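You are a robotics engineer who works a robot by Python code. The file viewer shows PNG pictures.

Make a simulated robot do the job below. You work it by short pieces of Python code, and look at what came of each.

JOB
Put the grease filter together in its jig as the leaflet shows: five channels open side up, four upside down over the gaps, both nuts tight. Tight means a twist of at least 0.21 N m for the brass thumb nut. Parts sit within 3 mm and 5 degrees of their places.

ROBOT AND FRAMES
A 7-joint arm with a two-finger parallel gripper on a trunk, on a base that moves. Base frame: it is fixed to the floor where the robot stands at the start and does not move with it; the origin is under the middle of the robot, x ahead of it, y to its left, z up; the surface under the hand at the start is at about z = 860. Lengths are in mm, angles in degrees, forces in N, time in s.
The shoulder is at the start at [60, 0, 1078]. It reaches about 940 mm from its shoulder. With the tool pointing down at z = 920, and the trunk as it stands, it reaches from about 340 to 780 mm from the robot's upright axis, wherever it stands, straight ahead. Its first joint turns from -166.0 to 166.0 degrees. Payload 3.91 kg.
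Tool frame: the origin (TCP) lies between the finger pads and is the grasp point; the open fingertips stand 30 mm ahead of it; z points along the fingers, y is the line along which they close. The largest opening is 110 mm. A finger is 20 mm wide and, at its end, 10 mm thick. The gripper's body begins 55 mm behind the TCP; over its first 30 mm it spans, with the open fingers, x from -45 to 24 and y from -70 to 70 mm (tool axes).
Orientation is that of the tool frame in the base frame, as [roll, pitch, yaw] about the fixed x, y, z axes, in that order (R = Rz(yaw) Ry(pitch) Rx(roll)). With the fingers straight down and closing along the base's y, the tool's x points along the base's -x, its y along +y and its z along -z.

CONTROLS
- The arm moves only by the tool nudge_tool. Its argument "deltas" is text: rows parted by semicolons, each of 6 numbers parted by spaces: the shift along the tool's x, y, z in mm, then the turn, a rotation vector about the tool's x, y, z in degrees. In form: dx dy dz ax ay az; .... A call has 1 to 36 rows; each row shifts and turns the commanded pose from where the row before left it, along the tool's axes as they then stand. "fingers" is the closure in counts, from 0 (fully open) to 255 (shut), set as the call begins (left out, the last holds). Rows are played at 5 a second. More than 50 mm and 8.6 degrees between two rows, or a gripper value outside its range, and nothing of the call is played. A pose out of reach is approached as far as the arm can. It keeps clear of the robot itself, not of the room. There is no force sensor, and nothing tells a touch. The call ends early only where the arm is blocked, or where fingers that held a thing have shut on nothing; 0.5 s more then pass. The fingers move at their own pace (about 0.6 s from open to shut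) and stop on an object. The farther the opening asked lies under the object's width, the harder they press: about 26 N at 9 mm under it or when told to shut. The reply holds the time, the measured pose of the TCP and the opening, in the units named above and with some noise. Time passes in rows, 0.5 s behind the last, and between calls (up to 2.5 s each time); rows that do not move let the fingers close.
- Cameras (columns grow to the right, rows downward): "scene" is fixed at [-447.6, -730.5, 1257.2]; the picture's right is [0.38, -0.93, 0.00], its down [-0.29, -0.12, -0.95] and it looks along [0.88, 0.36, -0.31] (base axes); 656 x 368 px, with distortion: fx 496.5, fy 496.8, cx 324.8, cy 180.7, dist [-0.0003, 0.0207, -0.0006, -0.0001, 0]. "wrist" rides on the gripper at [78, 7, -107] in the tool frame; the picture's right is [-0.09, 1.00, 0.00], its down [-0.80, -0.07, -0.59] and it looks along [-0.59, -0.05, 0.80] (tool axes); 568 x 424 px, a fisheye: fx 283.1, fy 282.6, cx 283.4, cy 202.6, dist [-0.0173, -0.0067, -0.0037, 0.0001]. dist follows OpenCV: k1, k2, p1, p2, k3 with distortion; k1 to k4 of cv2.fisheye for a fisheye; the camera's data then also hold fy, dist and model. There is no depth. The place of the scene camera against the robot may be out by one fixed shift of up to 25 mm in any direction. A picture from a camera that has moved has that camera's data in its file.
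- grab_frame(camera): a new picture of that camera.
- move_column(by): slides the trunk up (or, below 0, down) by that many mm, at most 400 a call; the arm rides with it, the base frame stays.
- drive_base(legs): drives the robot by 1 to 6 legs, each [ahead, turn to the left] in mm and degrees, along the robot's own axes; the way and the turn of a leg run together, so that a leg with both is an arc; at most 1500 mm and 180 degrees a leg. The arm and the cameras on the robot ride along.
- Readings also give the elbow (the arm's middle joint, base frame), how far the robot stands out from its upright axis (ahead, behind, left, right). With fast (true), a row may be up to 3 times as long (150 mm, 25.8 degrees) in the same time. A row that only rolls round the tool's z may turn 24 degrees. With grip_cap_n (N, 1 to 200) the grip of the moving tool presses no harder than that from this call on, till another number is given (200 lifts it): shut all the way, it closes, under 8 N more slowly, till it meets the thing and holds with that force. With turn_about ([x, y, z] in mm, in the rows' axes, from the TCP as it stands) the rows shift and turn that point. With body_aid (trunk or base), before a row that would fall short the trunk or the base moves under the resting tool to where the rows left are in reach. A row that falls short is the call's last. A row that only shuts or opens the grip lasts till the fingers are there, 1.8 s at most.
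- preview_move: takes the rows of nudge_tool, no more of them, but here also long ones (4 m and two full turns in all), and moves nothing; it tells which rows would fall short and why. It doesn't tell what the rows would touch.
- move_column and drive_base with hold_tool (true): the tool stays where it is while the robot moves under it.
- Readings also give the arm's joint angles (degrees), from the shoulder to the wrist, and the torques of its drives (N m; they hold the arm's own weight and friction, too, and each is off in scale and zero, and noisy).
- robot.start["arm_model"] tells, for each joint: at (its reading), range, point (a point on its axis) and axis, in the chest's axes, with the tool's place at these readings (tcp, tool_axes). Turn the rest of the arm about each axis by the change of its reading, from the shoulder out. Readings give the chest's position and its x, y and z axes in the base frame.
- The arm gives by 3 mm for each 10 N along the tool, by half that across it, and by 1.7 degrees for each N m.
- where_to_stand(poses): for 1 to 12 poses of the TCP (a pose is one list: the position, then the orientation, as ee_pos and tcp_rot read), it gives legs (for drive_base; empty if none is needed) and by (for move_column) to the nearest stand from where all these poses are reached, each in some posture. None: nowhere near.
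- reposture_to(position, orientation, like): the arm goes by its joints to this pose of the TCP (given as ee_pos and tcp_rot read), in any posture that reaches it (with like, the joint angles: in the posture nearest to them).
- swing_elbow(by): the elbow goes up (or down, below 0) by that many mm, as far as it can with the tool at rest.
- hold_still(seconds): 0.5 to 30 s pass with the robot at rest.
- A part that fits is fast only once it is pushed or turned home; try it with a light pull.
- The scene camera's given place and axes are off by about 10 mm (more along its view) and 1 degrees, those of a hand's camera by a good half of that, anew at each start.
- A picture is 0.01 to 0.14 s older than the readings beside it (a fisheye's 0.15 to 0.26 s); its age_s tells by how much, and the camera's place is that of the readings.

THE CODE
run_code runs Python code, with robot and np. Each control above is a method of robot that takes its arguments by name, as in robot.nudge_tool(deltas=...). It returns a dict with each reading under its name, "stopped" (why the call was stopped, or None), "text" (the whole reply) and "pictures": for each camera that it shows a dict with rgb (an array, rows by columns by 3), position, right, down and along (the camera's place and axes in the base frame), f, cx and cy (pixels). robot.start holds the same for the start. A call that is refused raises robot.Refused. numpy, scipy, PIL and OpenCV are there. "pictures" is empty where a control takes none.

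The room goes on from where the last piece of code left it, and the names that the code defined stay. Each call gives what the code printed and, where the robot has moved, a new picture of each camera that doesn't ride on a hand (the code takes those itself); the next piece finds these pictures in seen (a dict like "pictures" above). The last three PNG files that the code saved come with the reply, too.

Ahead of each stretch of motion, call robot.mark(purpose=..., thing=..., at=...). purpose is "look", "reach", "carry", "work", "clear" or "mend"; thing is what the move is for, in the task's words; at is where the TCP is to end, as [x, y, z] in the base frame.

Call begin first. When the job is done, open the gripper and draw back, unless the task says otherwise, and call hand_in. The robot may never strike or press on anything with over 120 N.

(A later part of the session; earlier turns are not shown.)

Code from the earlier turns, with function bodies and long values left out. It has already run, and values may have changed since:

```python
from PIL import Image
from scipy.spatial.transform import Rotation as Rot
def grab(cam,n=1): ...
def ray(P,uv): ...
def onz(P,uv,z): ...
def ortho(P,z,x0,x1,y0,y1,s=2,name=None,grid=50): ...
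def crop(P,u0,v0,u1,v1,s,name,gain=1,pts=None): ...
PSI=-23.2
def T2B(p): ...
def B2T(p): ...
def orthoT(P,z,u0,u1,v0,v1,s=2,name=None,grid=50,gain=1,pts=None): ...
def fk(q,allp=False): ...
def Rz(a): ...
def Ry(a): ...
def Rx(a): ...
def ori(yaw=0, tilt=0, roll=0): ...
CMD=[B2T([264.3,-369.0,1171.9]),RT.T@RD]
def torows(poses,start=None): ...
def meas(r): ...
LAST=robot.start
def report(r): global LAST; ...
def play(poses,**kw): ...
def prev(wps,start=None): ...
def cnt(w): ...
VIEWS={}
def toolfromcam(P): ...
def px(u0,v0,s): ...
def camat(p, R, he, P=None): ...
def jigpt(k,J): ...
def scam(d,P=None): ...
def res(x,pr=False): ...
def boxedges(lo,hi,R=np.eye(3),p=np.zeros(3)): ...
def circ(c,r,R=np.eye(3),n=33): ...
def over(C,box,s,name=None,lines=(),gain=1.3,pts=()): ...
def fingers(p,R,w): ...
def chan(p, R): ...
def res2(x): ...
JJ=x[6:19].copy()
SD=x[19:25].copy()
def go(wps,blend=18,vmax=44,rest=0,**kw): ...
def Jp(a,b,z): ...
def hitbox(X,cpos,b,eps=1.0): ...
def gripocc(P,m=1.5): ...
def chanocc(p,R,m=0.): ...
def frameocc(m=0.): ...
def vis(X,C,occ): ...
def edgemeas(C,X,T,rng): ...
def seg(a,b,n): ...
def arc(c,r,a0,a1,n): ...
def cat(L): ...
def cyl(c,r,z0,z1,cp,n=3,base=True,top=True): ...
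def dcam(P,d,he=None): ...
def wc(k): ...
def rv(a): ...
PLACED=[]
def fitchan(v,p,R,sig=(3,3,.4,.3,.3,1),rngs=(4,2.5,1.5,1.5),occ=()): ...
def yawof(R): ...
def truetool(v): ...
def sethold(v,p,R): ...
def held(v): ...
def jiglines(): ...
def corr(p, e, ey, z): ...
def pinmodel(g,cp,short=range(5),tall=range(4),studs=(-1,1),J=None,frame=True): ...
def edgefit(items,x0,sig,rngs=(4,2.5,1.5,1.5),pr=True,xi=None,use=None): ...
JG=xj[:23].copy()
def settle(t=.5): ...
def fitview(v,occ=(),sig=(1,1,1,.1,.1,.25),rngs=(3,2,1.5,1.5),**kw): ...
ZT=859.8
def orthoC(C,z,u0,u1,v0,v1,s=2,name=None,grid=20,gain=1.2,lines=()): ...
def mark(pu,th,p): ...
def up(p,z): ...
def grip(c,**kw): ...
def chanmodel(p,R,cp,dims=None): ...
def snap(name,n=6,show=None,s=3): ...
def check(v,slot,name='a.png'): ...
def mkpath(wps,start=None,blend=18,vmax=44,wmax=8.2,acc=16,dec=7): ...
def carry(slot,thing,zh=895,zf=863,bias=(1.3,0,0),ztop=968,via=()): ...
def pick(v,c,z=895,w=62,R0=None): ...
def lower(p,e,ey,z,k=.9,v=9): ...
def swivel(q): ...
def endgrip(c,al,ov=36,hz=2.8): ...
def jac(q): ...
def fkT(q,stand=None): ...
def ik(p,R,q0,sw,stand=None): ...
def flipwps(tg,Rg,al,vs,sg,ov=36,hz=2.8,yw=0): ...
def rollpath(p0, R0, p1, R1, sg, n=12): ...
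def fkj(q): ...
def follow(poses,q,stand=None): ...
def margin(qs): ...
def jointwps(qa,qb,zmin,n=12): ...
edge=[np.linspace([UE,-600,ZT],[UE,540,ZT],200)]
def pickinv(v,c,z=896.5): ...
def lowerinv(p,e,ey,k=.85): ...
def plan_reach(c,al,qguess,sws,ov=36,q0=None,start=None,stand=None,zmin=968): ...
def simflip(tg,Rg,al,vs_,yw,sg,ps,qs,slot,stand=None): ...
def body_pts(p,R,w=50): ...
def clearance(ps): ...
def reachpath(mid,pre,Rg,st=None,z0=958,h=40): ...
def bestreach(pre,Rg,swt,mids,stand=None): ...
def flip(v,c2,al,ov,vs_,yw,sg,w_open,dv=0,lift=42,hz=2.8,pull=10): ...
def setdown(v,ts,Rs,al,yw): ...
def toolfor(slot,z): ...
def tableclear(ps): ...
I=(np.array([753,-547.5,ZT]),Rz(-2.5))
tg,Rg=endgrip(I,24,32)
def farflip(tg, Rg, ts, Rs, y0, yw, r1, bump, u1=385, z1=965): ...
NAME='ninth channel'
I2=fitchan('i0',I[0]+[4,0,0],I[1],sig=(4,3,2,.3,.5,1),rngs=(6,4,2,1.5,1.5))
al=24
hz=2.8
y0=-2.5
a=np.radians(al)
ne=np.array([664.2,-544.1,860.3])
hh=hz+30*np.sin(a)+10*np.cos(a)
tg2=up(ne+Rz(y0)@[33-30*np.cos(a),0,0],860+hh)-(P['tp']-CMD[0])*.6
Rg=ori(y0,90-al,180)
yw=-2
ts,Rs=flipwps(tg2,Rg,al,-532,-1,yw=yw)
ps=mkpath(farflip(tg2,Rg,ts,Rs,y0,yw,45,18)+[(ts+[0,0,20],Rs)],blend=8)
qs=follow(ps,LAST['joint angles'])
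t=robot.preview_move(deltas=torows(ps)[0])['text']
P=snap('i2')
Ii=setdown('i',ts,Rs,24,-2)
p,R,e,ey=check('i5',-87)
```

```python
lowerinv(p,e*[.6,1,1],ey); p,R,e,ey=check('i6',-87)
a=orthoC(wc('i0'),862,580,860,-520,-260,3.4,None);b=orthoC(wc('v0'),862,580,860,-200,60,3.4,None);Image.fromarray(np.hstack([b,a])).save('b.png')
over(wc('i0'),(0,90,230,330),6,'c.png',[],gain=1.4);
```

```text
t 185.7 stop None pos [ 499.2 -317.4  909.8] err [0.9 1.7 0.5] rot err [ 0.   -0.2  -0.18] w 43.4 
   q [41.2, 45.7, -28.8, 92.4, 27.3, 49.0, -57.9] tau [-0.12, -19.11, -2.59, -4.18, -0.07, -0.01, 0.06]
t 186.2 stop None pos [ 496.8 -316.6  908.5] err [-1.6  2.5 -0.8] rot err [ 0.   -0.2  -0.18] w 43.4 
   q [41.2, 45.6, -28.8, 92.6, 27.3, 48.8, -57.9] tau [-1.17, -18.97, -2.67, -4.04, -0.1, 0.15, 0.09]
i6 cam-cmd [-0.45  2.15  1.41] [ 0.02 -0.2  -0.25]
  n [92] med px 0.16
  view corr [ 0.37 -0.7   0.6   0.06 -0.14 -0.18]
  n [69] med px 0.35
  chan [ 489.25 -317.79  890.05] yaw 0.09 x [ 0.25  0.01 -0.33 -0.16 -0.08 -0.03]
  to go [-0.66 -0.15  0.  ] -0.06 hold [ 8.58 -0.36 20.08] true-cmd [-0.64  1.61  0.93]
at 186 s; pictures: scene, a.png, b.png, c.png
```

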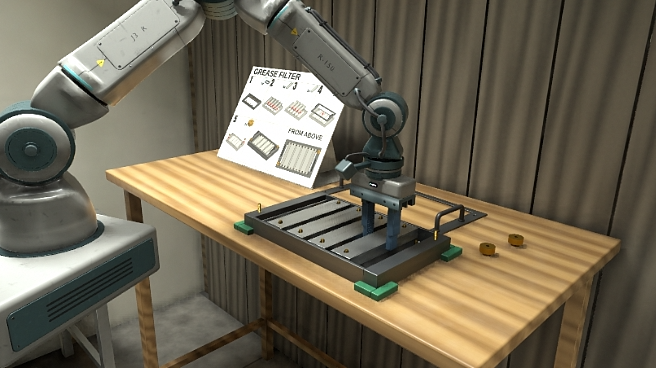

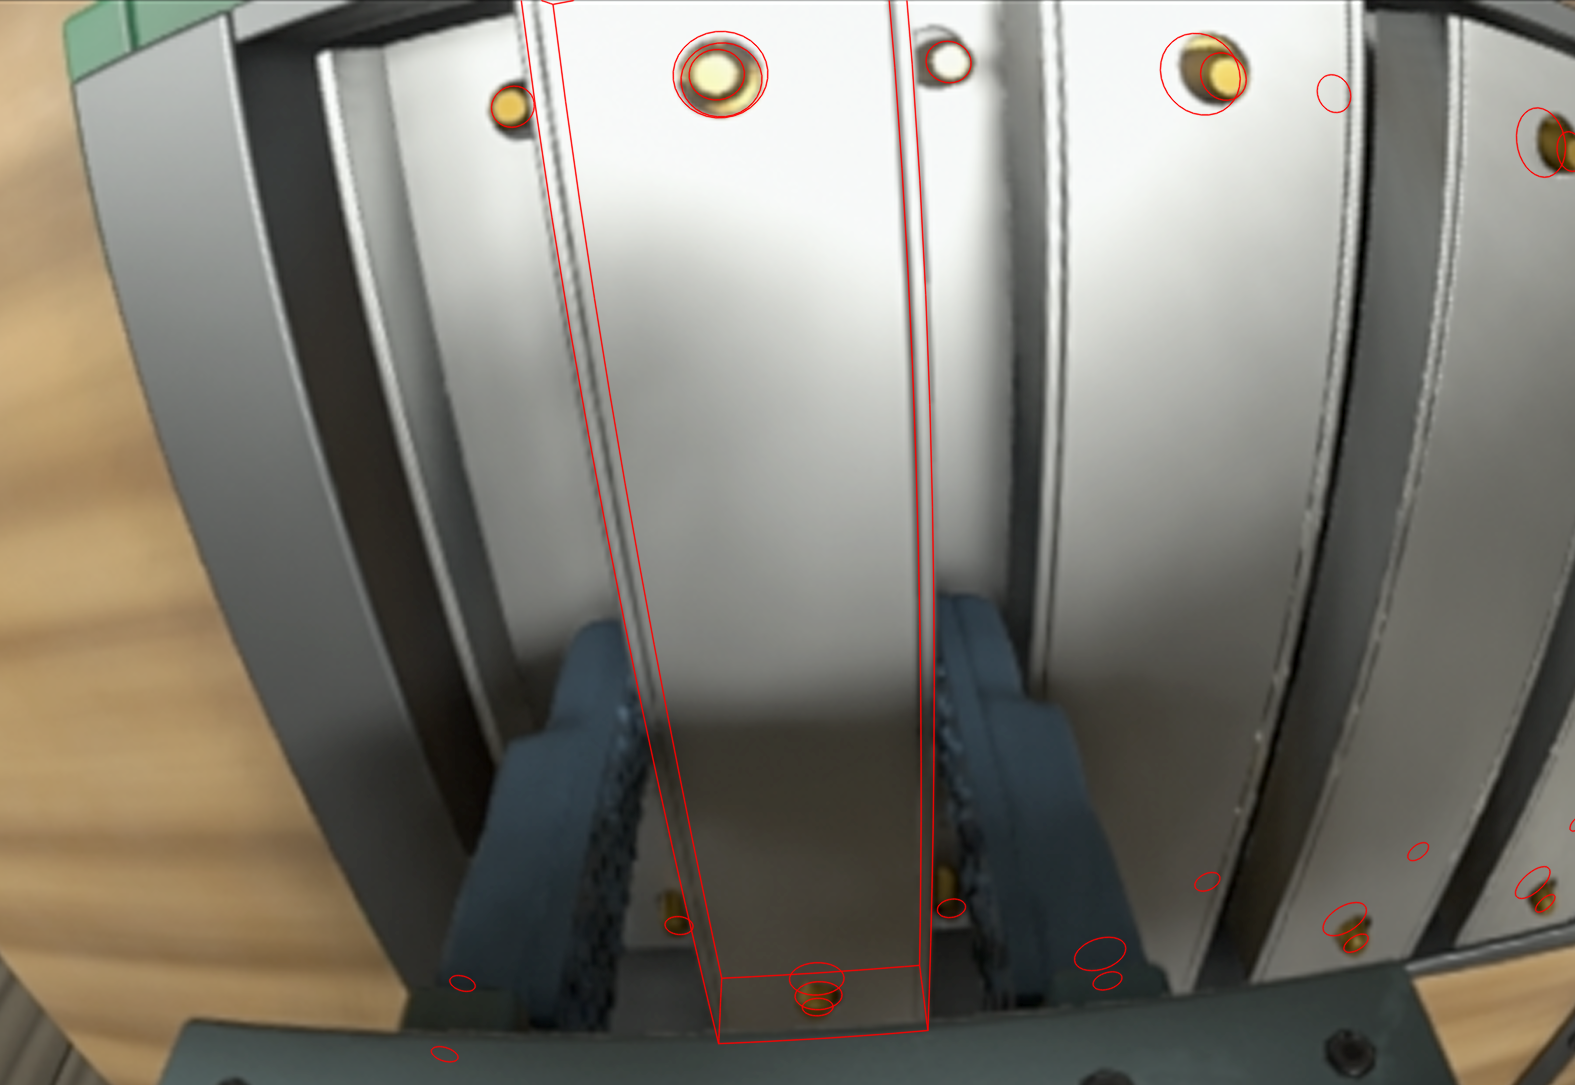

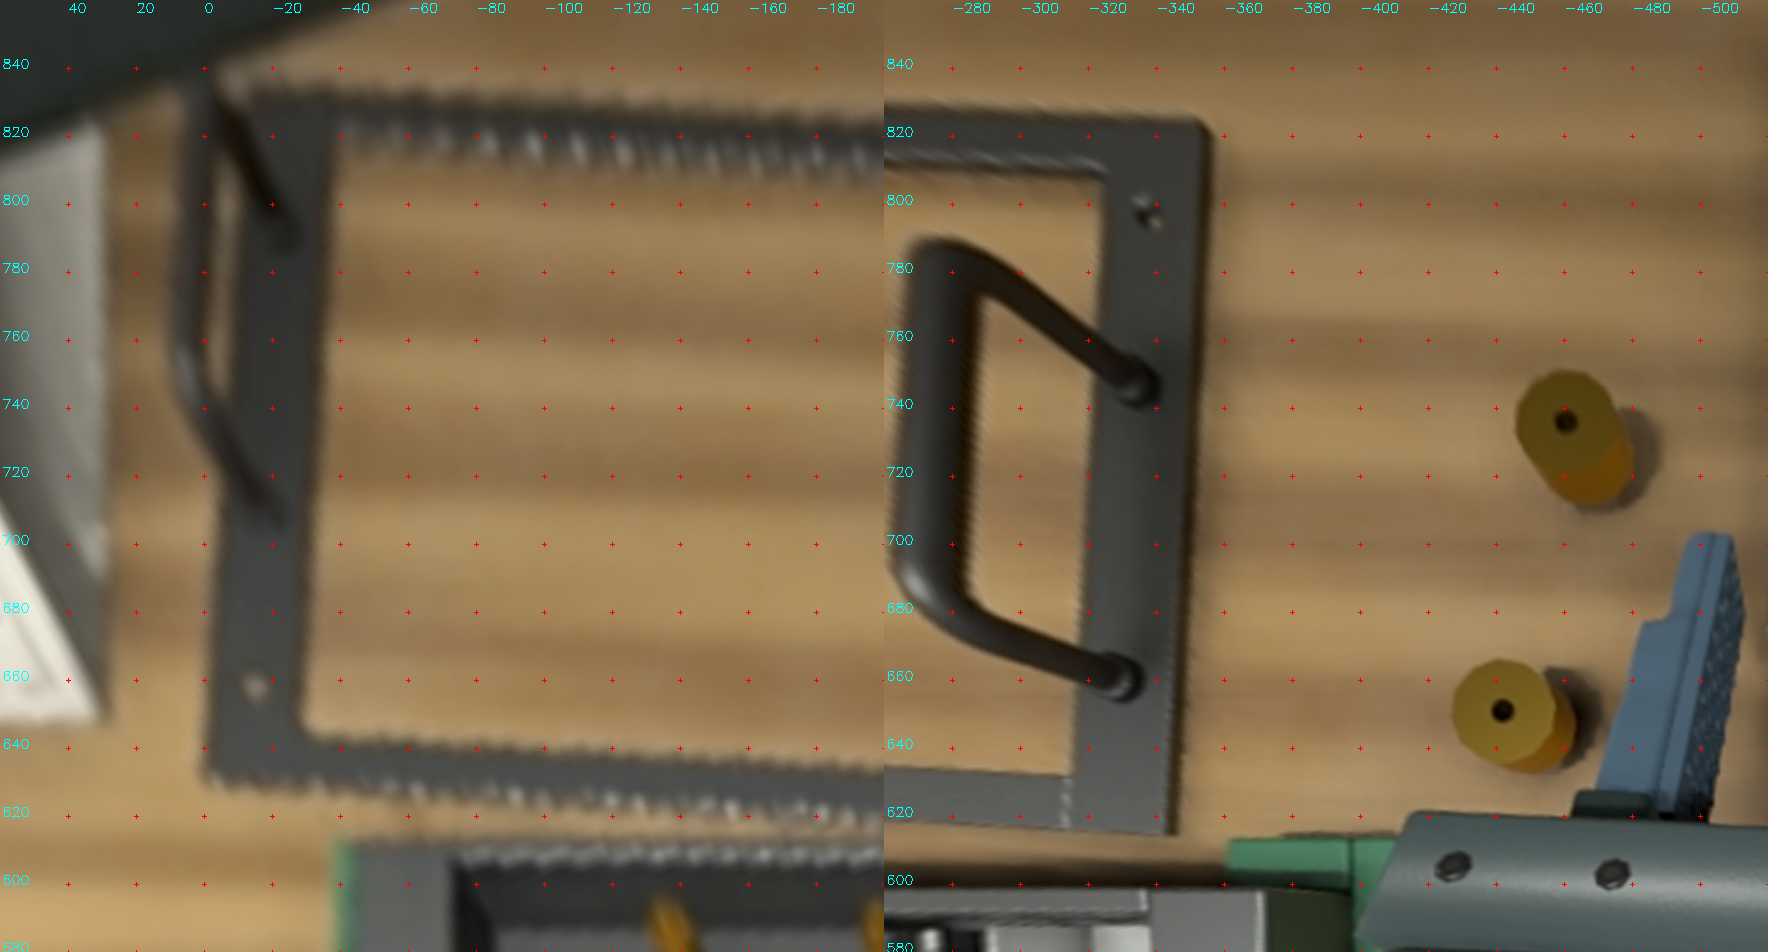

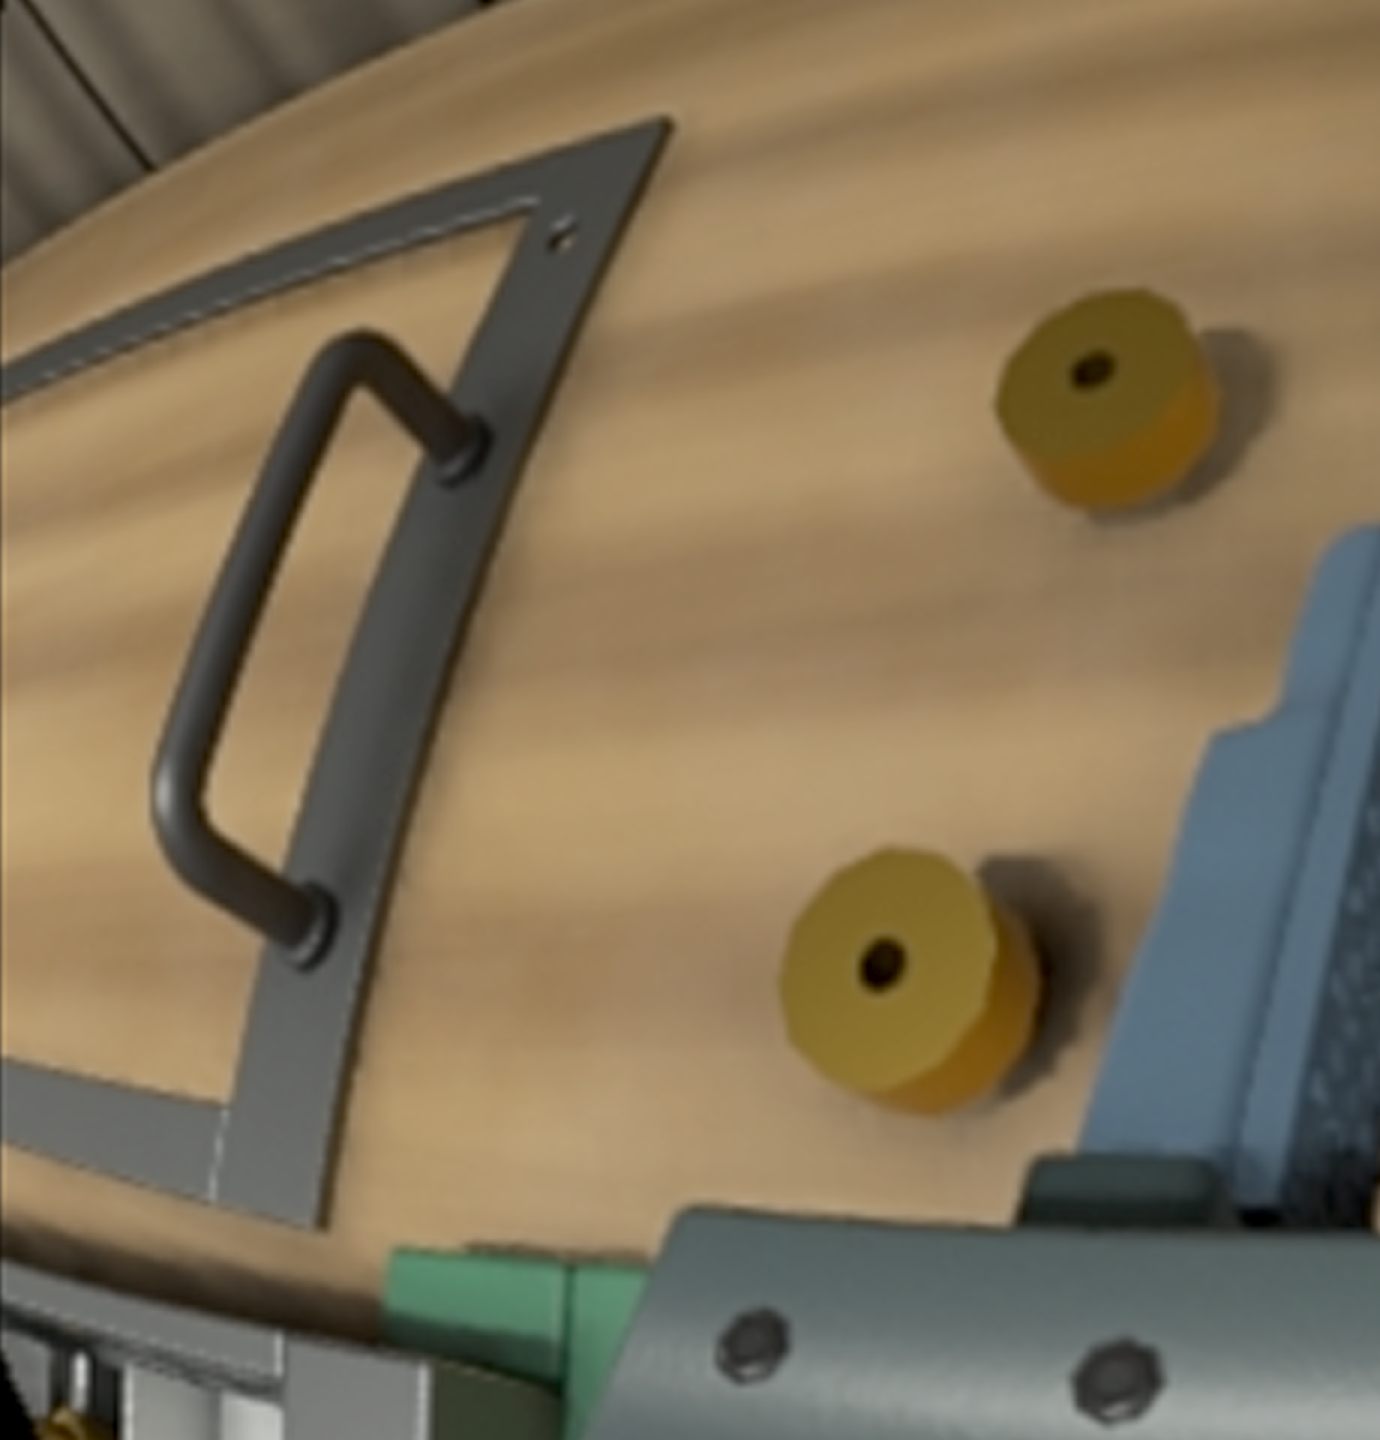

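```python
PLACED.append((up(p,890),Rz(yawof(R))@Rx(180)))
def rollwps(p0,p1,y0,y1,n=8): return [(np.array(p0,float)+(np.array(p1,float)-p0)*s,ori(y0+(y1-y0)*s)) for s in np.arange(1,n+1)/n]
w1=[(up(CMD[0],925),CMD[1],22),(up(CMD[0],955),CMD[1])]+rollwps(up(CMD[0],955),(580,-328,985),0,-90)
ps1=mkpath(w1,blend=10);q1=follow(ps1,LAST['joint angles']);print(len(ps1),margin(q1),q1[-1].round())
q=q1[-1];h=-62;d=150
for s in np.linspace(0,1,20): q=follow([ps1[-1]],q,[0,0,23.2+(h-23.2)*s,1078])[-1]
for s in np.linspace(0,1,10): st=[d*s*np.cos(np.radians(h)),d*s*np.sin(np.radians(h)),h,1078];q=follow([ps1[-1]],q,st)[-1]
print(st,q.round(),swivel(q))
def sim(w,start,q,st):
    ps=mkpath(w,start=start,blend=4);qs=follow(ps,q,st);print(len(ps),margin(qs),qs[:,5].min().round(),qs[-1].round(),np.round([swivel(a) for a in qs[::8]]));return ps[-1],qs[-1]
s_,q=sim(rollwps(ps1[-1][0],(740,-334,950),-90,-183)+[((740,-334,900),ori(-183))],ps1[-1],q,st)
s_,q=sim([((740,-334,970),ori(-183)),((508,-391,970),ori(-180)),((508,-391,930),ori(-180))],s_,q,st)
s_,q=sim(rollwps((508,-391,990),(643,-452,950),-180,0)+[((643,-452,896),ori(0))],s_,q,st)
s_,q=sim(rollwps((643,-452,960),(563,-391,960),0,90)+rollwps((563,-391,945),(563,-391,945),90,-270,24),s_,q,st)
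s_,q=sim(rollwps((563,-391,980),(720,-468,950),-270,0,12)+[((720,-468,896),ori(0))],s_,q,st)
s_,q=sim(rollwps((720,-468,990),(413,-71,990),0,180)+rollwps((413,-71,945),(413,-71,945),180,-180,24),s_,q,st)
```

```text
16 [123.  62.  98.  55. 123.  43. 114.] [ 32.  56. -49.  70.  41.  72.  33.]
[np.float64(70.42073441788362), np.float64(-132.44213892883903), -62, 1078] [-72.  33. -35. 103.  23.  52.  54.] -18.499002289042352
17 [ 90.  52.  98.  45. 118.  43.  25.] 52.0 [-71.  66. -47.  64.  46.  68. 146.] [-19. -34. -42.]
12 [ 86.  53.  92.  33. 118.  41.  25.] 47.0 [-75.  40. -52. 114.  44.  47. 116.] [-42. -31.]
27 [ 89.  68.  95.  33. 121.  59.  57.] 48.0 [-42.  50.  -9.  80.   9.  51. -32.] [-31. -23. -15.  -7.]
59 [ 80.  62.  78.  44. 105.  50. -30.] 44.0 [-84.  56. -69. 103.  59.  65. 202.] [ -7.   3.   1.  -8. -17. -28. -40. -51.]
38 [ 81.  56.  78.  44. 106.  46. -28.] 63.0 [-43.  62. -13.  55.  12.  64. -30.] [-51. -42. -32. -23. -13.]
70 [ 38.  57.  98.  11. 135.  51.   0.] 29.0 [-126.   21.  -49.  136.   29.   33.  172.] [-11.   0.   5.   8.   3.  -0.  -4.  -8. -14.]
at 186 s; pictures: none, as the robot has not moved
```

```python
mark('clear',NAME,CMD[0]); grip(cnt(47.5))
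mark('reach','top frame',(740,-334,900))
play(ps1)
r=robot.drive_base(legs=[[0,-85],[150,0]],hold_tool=True); report(r); print(r['text'])
P=snap('l0'); over(wc('l0'),(0,0,568,424),3,'a.png',jiglines());
```

```text
t 187.2 stop None pos [ 498.5 -317.1  908.5] err [ 0.2  2.  -0.8] rot err [ 0.   -0.1  -0.18] w 47.6 
   q [41.1, 45.7, -28.8, 92.5, 27.3, 48.8, -57.8] tau [0.4, -18.3, -2.14, -4.24, -0.03, 0.16, 0.05]
t 190.8 stop None pos [ 579.6 -328.   987. ] err [-0.4  0.   2. ] rot err [ 0.  -0.2  0.1] w 47.6 
   q [32.2, 55.0, -48.4, 70.5, 40.5, 71.3, 32.8] tau [-0.59, -20.1, -3.79, -3.59, -0.08, -0.06, 0.05]
t 208.3 stop stopped in leg 2: the robot was blocked (the scanner: something stands in the base's way); the commanded pose is now the measured one pos [ 580.3 -329.5  985.4] err [ 0.3 -1.5  0.4] rot err [-0.1 -0.   0. ] w 47.6 
   q [-65.5, 35.0, -34.2, 98.8, 23.5, 53.4, 51.8] tau [-0.09, -16.02, -2.35, -4.38, -0.09, 0.03, 0.06]
clock: 208.3
ee_pos: [403.6, -531.5, 985.4]
tcp_rot: [180.0, 0.1, 66.8]
width: 47.6
joint angles: [-65.5, 35.0, -34.2, 98.8, 23.5, 53.4, 51.8]
joint torques: [-0.09, -16.02, -2.35, -4.38, -0.09, 0.03, 0.06]
elbow: [246.3, -272.1, 1371.7]
trunk travel left (down, up): [-523.0, 87.0]
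robot x, y, heading: [16.2, -120.4, -83.6]
stands out: [511.0, 257.0, 408.0, 258.0]
chest position: [14.0, -118.4, 1078.1]
chest axes: [[0.1162, -0.9932, 0.0], [0.9932, 0.1162, -0.0002], [0.0002, 0.0, 1.0]]
stopped in leg 2: the robot was blocked (the scanner: something stands in the base's way); the commanded pose is now the measured one
l0 cam-cmd [ 1.14 -1.69  1.38] [-0.22 -0.09 -0.04]
at 208 s; pictures: scene, a.png
```

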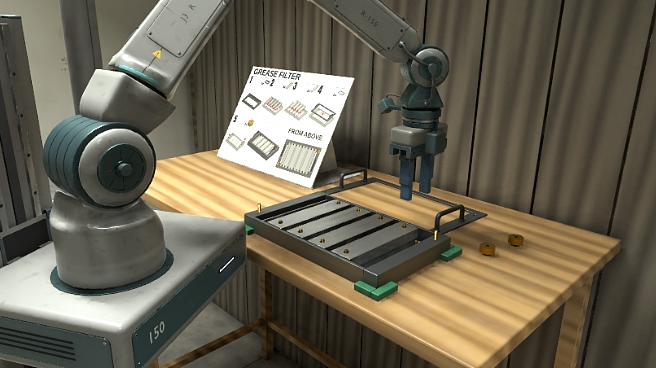

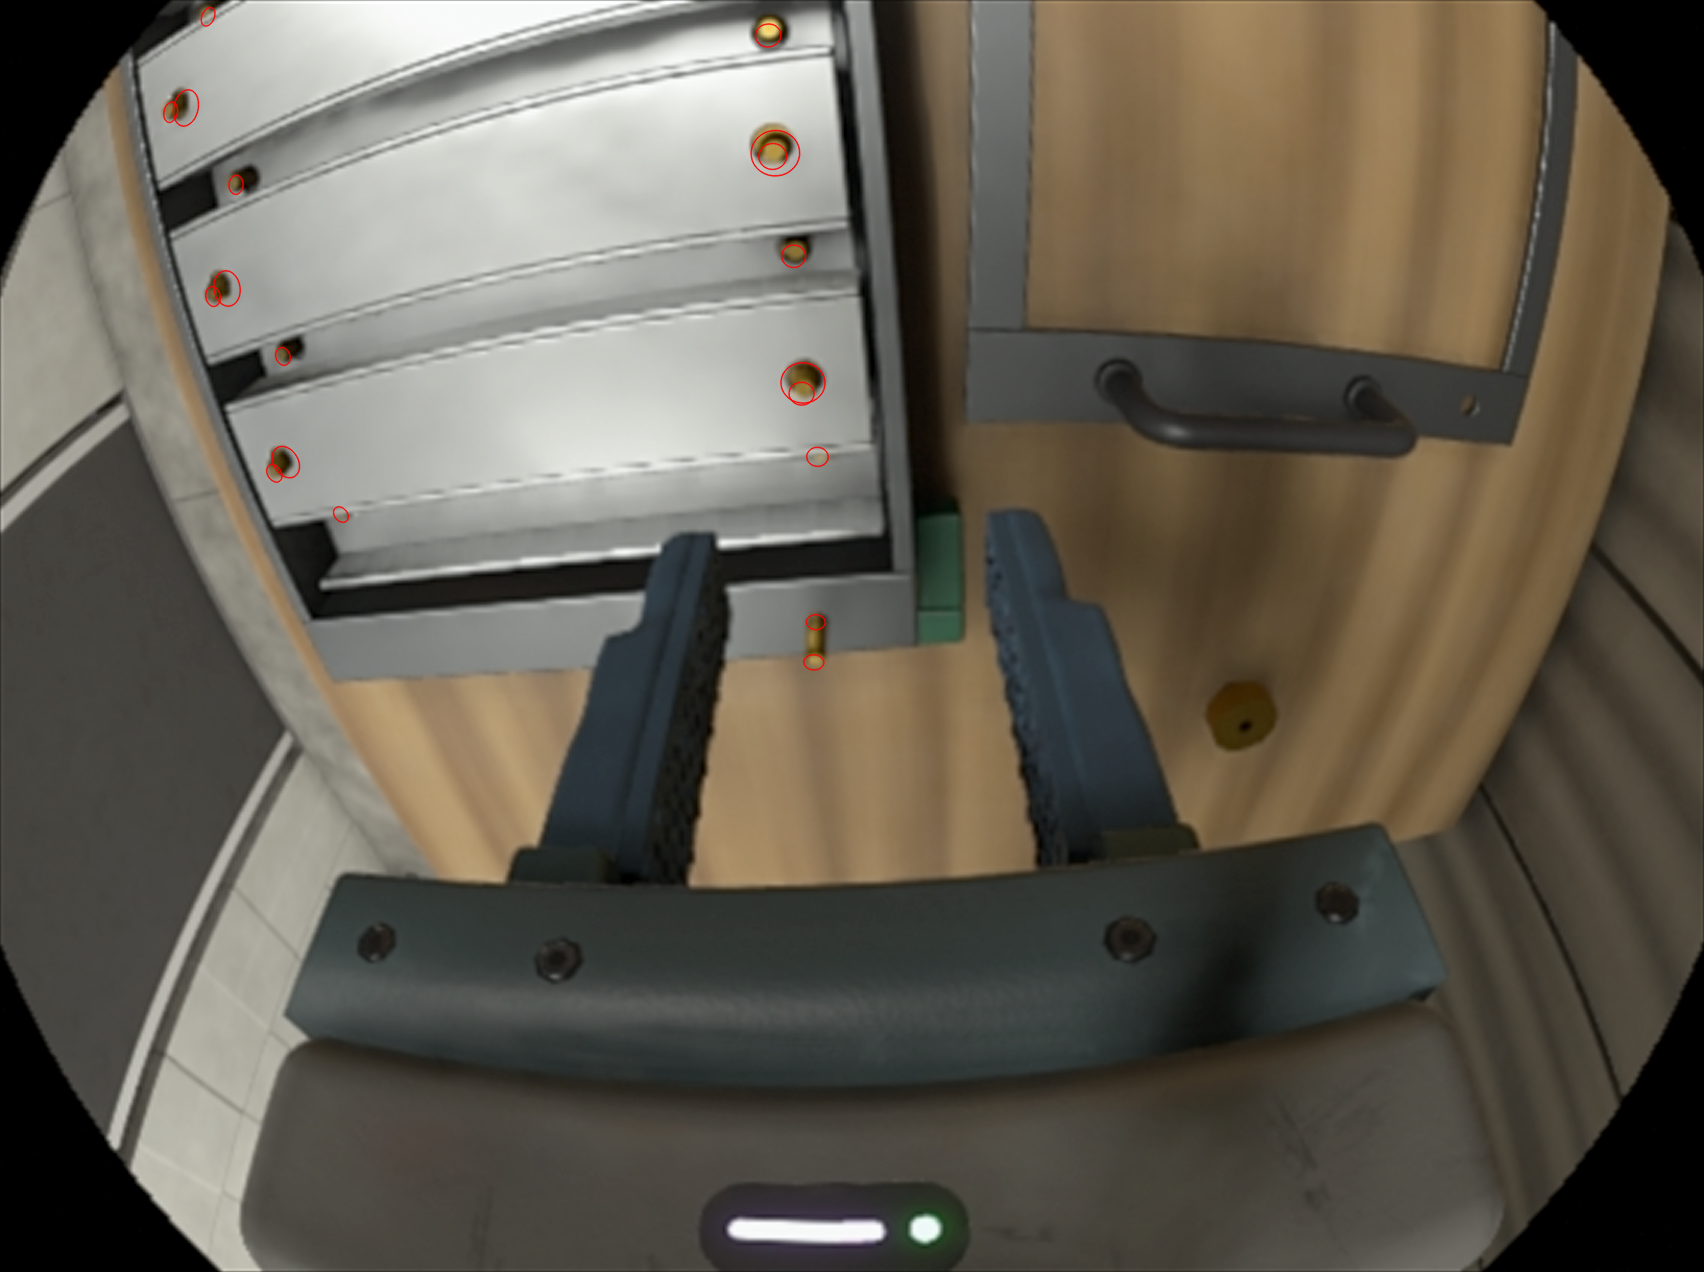

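```python
CMD[:]=[(P['cam'][0]+P['ee'][0])/2,ori(-90)]
c=B2T(LAST['chest position']);STAND=[c[0],c[1],np.degrees(np.arctan2(-.9932,.1162))-PSI,c[2]];print(STAND,fkT(np.array(LAST['joint angles']))[0],CMD[0])
def topmodel(cp,J=None,frame=True):
    g=JG;J=JJ if J is None else J; R=Rz(J[2]);o=np.array([J[0],J[1],0]);L=[];ok=[];c0=R.T@(cp-o)
    def add(l,k=True):
        for a in l: L.append(a);ok.append(np.full(len(a[0]),k))
    for s in(-1,1):
        for i in range(4):
            c=np.array([g[1]*s,(i-1.5)*g[0],g[15]]);el=(c0[2]-c[2])/np.linalg.norm(c0[:2]-c[:2])
            add([arc(c,g[13],0,5.7,12)],el>1.1);add(cyl(c,g[6],891,g[5],c0,2,base=False),el<2)
        c=np.array([75*s,-160*s,0]);add(cyl(c,2.85,g[10],g[11],c0,8),np.linalg.norm(c0[:2]-c[:2])>25)
        if frame:
            add([seg([-90,s*g[18],g[10]],[90,s*g[18],g[10]],20)])
            z=g[21] if c0[1]*s>g[19] else g[10]; add([seg([-55,s*g[19],z],[55,s*g[19],z],20)])
            add([seg([s*g[20],-165,g[10]],[s*g[20],165,g[10]],30)])
    X,T=cat(L);return X@R.T+o,T@R.T,np.concatenate(ok)
def fittop(v,occ=(),sig=(1.5,1.5,1,.12,.12,.25),rngs=(4,2.5,1.5,1.5),**kw):
    P=VIEWS[v];O=gripocc(P)+frameocc(-1.2)+list(occ)
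    P['d']=edgefit([(lambda x:dcam(P,x),lambda x,C:topmodel(C['position'],**kw),lambda x:O)],np.zeros(6),sig,rngs=rngs); print('  view corr',P['d'].round(2)); return wc(v)
fittop('l0')
LG=np.array([103,173,90,145,3,3.5,25,60,160,38,4.5]) # outer u,v; inner u,v; thick; hole r; posts; handle v; bar z; bar r
def lidmodel(p,R,cp,g=None):
    g=LG if g is None else g;c=R.T@(cp-p);L=[];t=g[4]
    for s in(-1,1):
        L.append(seg([s*g[0],-g[1]+3,0 if c[0]*s>g[0] else t],[s*g[0],g[1]-3,0 if c[0]*s>g[0] else t],50))
        z=t if c[0]*s>g[2] else 0;L.append(seg([s*g[2],-g[3]+3,z],[s*g[2],g[3]-3,z],50))
        z=0 if c[1]*s>g[1] else t;L.append(seg([-g[0]+3,s*g[1],z],[g[0]-3,s*g[1],z],30))
        z=t if c[1]*s>g[3] else 0;L.append(seg([-g[2]+3,s*g[3],z],[g[2]-3,s*g[3],z],30))
        h=np.array([75*s,-160*s,t]);a=np.arctan2(c[1]-h[1],c[0]-h[0]);L.append(arc(h,g[5],a-1.1,a+1.1,12));L.append(arc(h-[0,0,t],g[5],a+np.pi-1.1,a+np.pi+1.1,12))
        d=np.array([0,c[1]+s*g[8],c[2]-g[9]]);d/=np.linalg.norm(d);n=np.array([0,-d[2],d[1]])*g[10]
        for k in(-1,1): L.append(seg([s*(g[6]-14),-s*g[8],g[9]]+k*n,[-s*(g[7]-14),-s*g[8],g[9]]+k*n,10))
        for u in(s*g[6],-s*g[7]): L+=cyl(np.array([u,-s*g[8],0]),g[10],6,g[9]-6,c,6,False,False)
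    X,T=cat(L);return X@R.T+p,T@R.T
def lidlines(p,R):
    g=LG;L=[]
    for a,b in((g[0],g[1]),(g[2],g[3])):
        c=np.array([[a,b,g[4]],[a,-b,g[4]],[-a,-b,g[4]],[-a,b,g[4]],[a,b,g[4]]]);L+=[np.linspace(c[i],c[i+1],30) for i in range(4)]
    for s in(-1,1):
        L.append(circ([75*s,-160*s,g[4]],g[5]));c=np.array([[s*g[6],-s*g[8],3],[s*g[6],-s*g[8],g[9]],[-s*g[7],-s*g[8],g[9]],[-s*g[7],-s*g[8],3]]);L+=[np.linspace(c[i],c[i+1],10) for i in range(3)]
    return [l@R.T+p for l in L]
vs=['l0','v0','v1','i0'];items=[]
for i,v in enumerate(vs):
    P=VIEWS[v];O=gripocc(P)+frameocc(1)
    items.append((lambda x,P=P,i=i:dcam(P,P.get('d',np.zeros(6))+x[15+6*i:21+6*i]),lambda x,C:lidmodel(x[11:14],Rz(x[14]),C['position'],x[:11]),lambda x,O=O:O))
x=edgefit(items,np.r_[LG,725,-176,ZT,-2.9,np.zeros(18),-3,-1,0,0,0,0],np.r_[1,1,2,2,1,1,3,3,2,4,1,3,3,.4,.5,np.tile([.3,.3,.3,.05,.05,.1],1),np.tile([1.5,1.5,.7,.15,.15,.2],3)],rngs=(5,4,3,2,1.5,1.5),use=lambda k:list(range(15))+list(range(15+6*k,21+6*k)))
print(x[:11].round(2),x[11:15].round(2),x[15:].reshape(-1,6).round(2));LG=x[:11].copy();LID=(x[11:14].copy(),Rz(x[14]));VIEWS['i0']['d']=x[33:39]
over(wc('l0'),(300,60,540,180),8,'a.png',lidlines(*LID),gain=1.6);over(wc('i0'),(0,90,230,330),5,'b.png',lidlines(*LID),gain=1.4);over(scam(SD,grab('scene',8)),(230,160,540,310),6,'c.png',lidlines(*LID));
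```

```text
[np.float64(59.510616845141904), np.float64(-103.31043743354644), np.float64(-60.126983946582726), np.float64(1078.1)] [ 580.56845762 -329.61319653  986.39925615] [ 580.74289965 -329.60783111  985.89127275]
  n [128] med px 0.27
  view corr [-1.1  -1.39  0.02 -0.26 -0.09  0.01]
  n [181, 256, 65, 229] med px 0.14
[103.51 174.36  88.6  146.47   2.62   3.67  24.72  60.31 160.47  37.51   4.44] [ 724.   -177.13  860.11   -3.19] [[ 0.11 -0.06 -0.03 -0.02  0.    0.02]
 [-1.56  0.63  0.42 -0.09 -0.22  0.22]
 [ 0.55 -0.08  0.1  -0.05 -0.02  0.04]
 [-4.48  0.26 -1.29 -0.08 -0.04 -0.21]]
at 208 s; pictures: a.png, b.png, c.png
```

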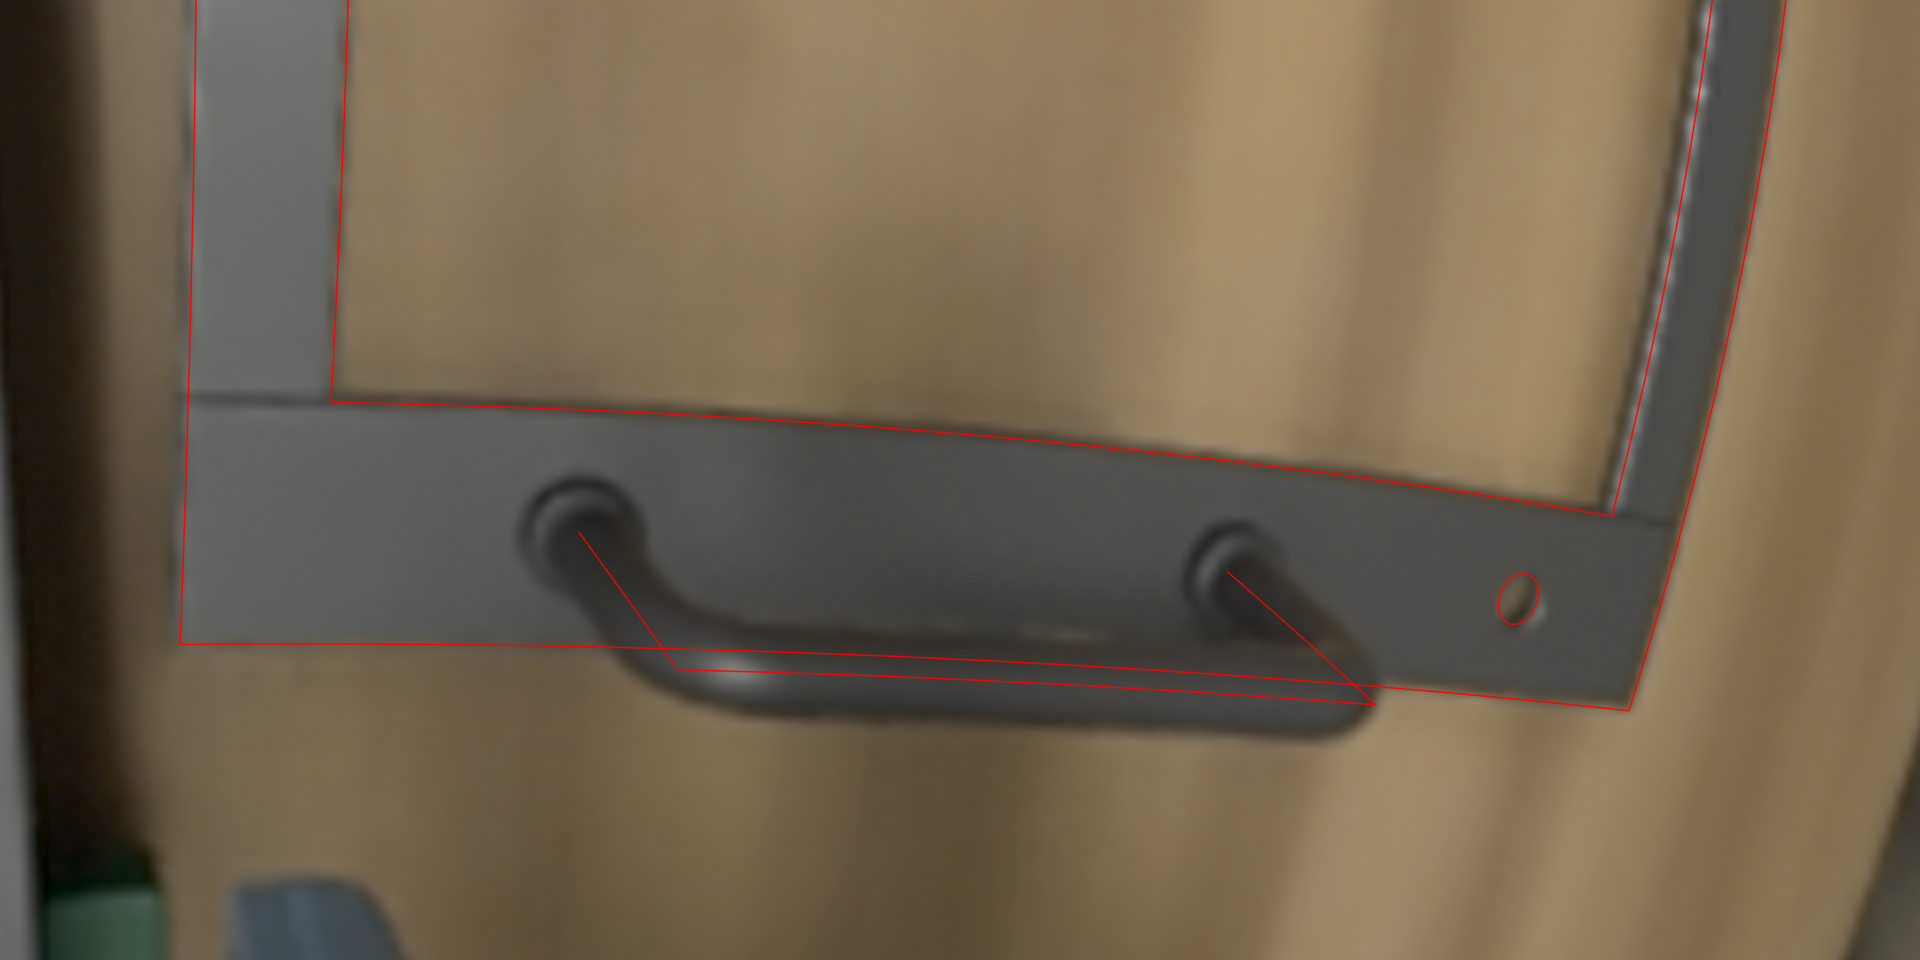

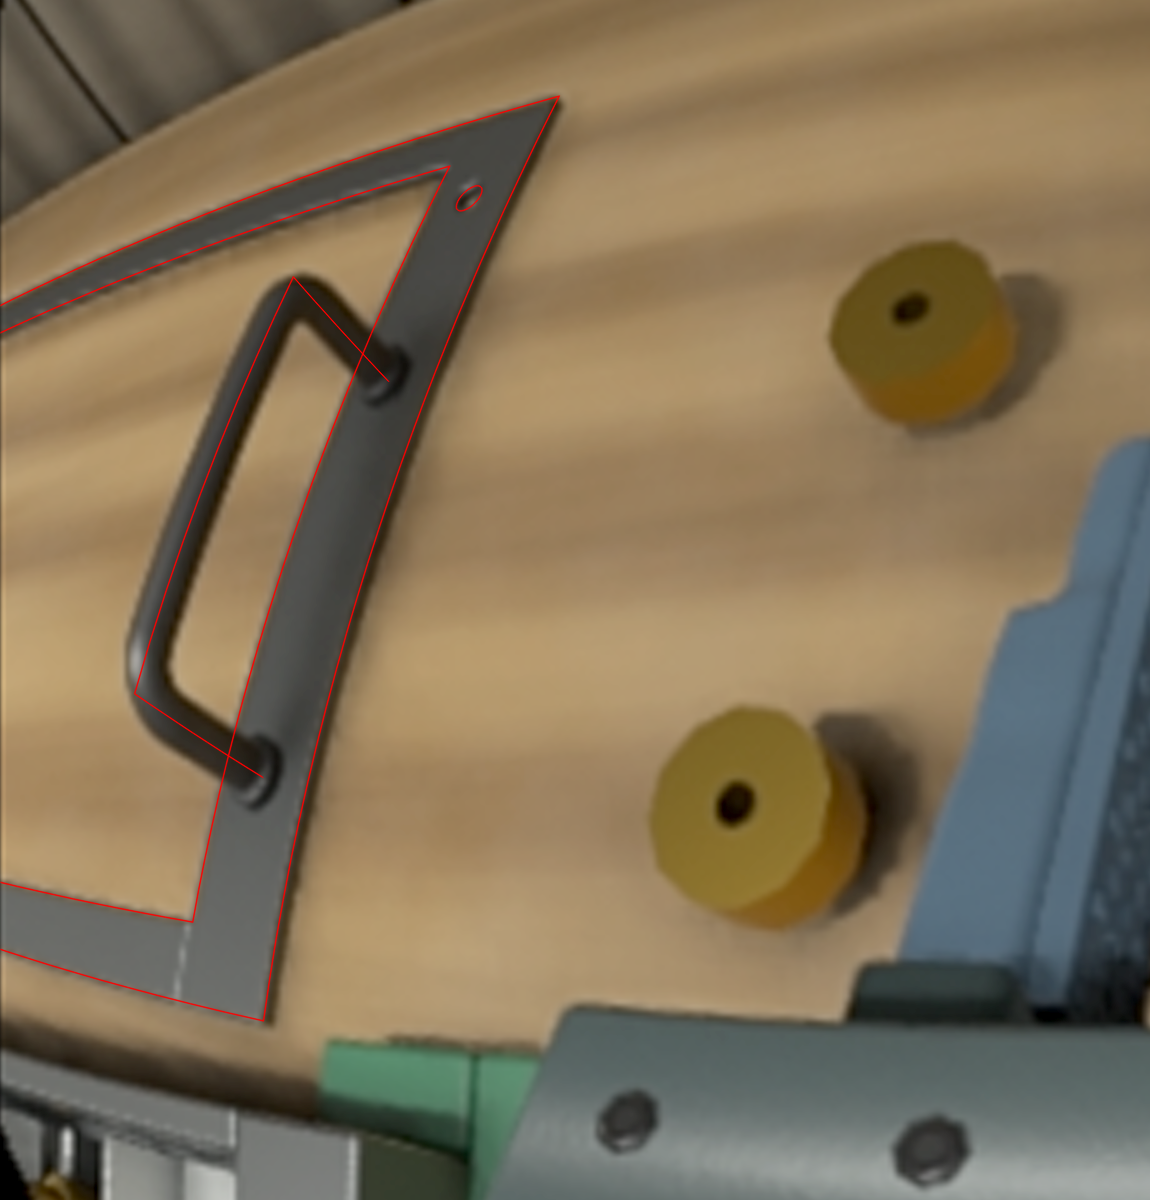

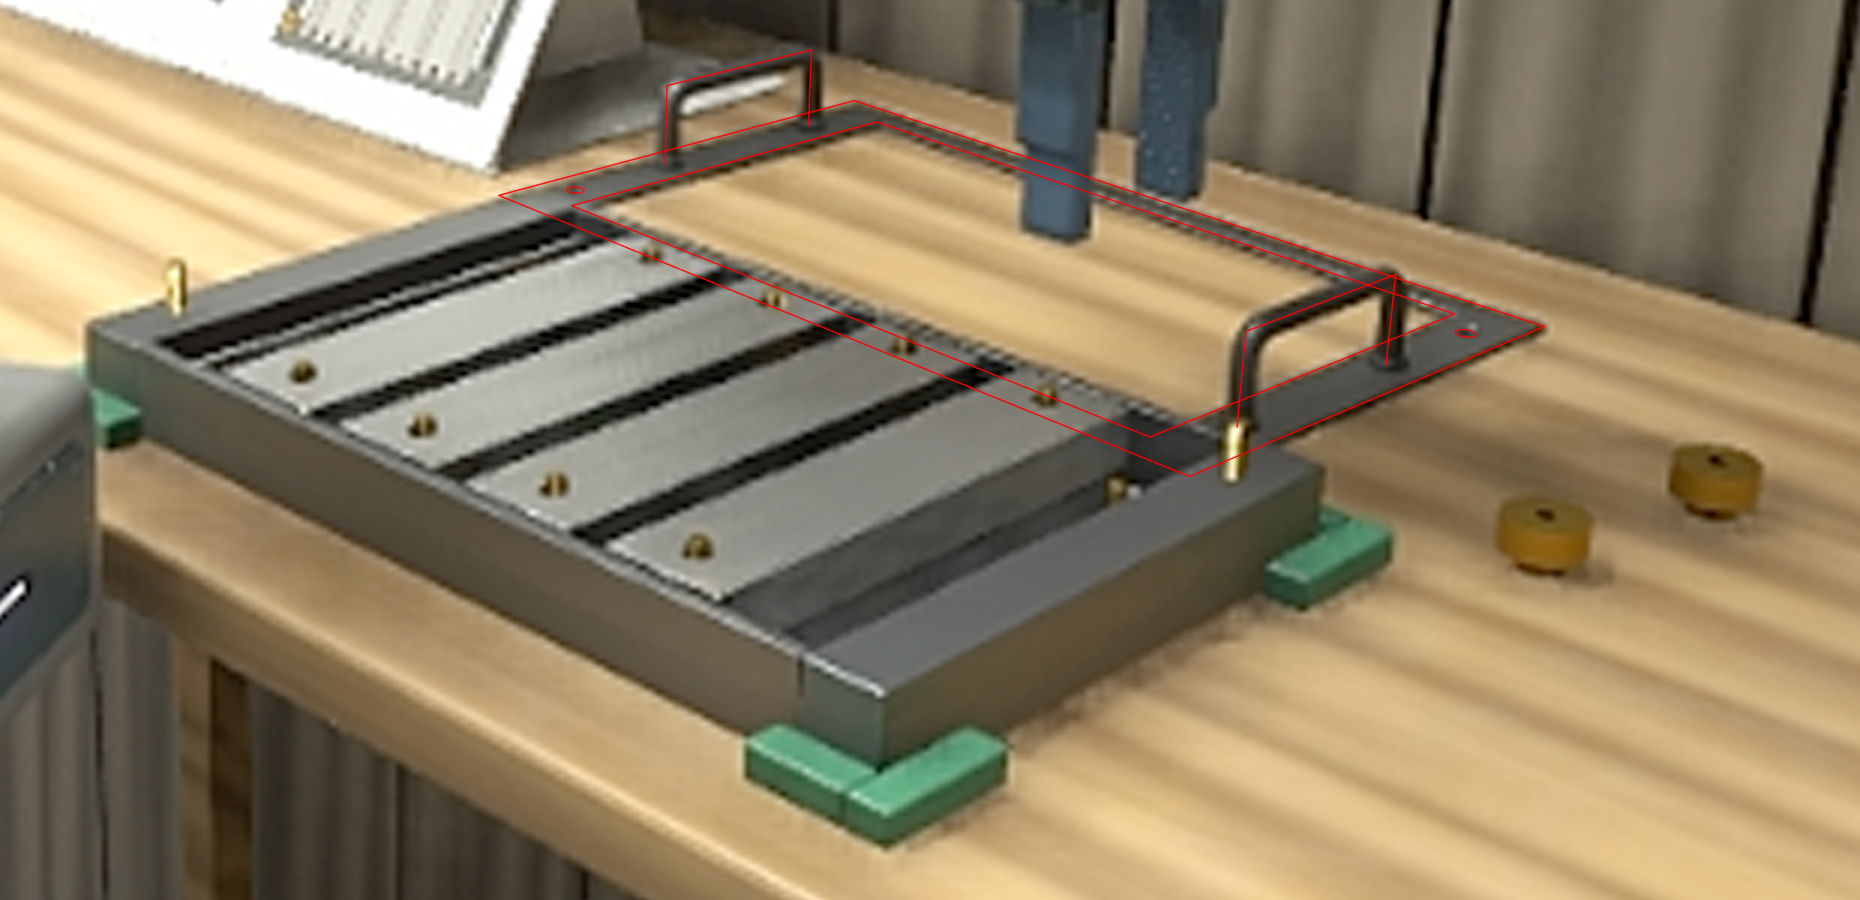

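```python
g=LID[0]+LID[1]@[19,-160.4,38];yl=yawof(LID[1])-180;print(g)
mark('reach','top frame',g)
go(rollwps(CMD[0],up(g,945),-90,yl),blend=6,fingers=cnt(36)); settle(); P=snap('l1')
def fitlid(v,p,R,sig=(3,3,.5,.1,.1,.5),rngs=(5,3,2,1.5,1.5),occ=()):
    C=wc(v);P=VIEWS[v];p=np.array(p,float);pv=p+R@[20,-160,0];O=gripocc(P)+list(occ)
    def f(x): D=rv(x[3:]);return pv+x[:3]+D@(p-pv),D@R
    x=edgefit([(lambda x:C,lambda x,C:lidmodel(*f(x),C['position']),lambda x:O)],np.zeros(6),sig,rngs=rngs);p,R=f(x)
    print('  lid',p.round(2),Rot.from_matrix(R).as_euler('xyz',degrees=True).round(2),'x',x.round(2));return p,R
L1=fitlid('l1',*LID,occ=frameocc(1))
over(wc('l1'),(0,0,568,320),3.2,'a.png',lidlines(*L1)+fingers(P['tp'],P['tR'],P['w']),gain=1.4);
```

```text
[ 734.05135267 -338.34189727  898.10790482]
t 211.8 stop None pos [ 735.  -338.   945.8] err [0.9 0.3 0.8] rot err [-0.11 -0.09  0.09] w 35.1 
   q [-65.0, 64.0, -48.4, 58.4, 44.4, 73.7, 146.4] tau [-0.5, -21.83, -3.76, -4.0, -0.06, 0.08, 0.08]
t 212.3 stop None pos [ 735.2 -337.3  945.4] err [1.2 1.  0.4] rot err [-0.1   0.01  0.19] w 35.1 
   q [-65.0, 64.0, -48.4, 58.5, 44.4, 73.7, 146.3] tau [-0.25, -22.46, -4.15, -3.66, -0.13, -0.01, 0.04]
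l1 cam-cmd [0.06 0.65 0.94] [-0.07 -0.04  0.26]
  n [383] med px 0.24
  lid [ 725.5  -176.5   858.64] [-0.13  0.05 -3.13] x [ 1.68  0.65 -1.13 -0.12  0.06  0.06]
at 212 s; pictures: scene, a.png
```

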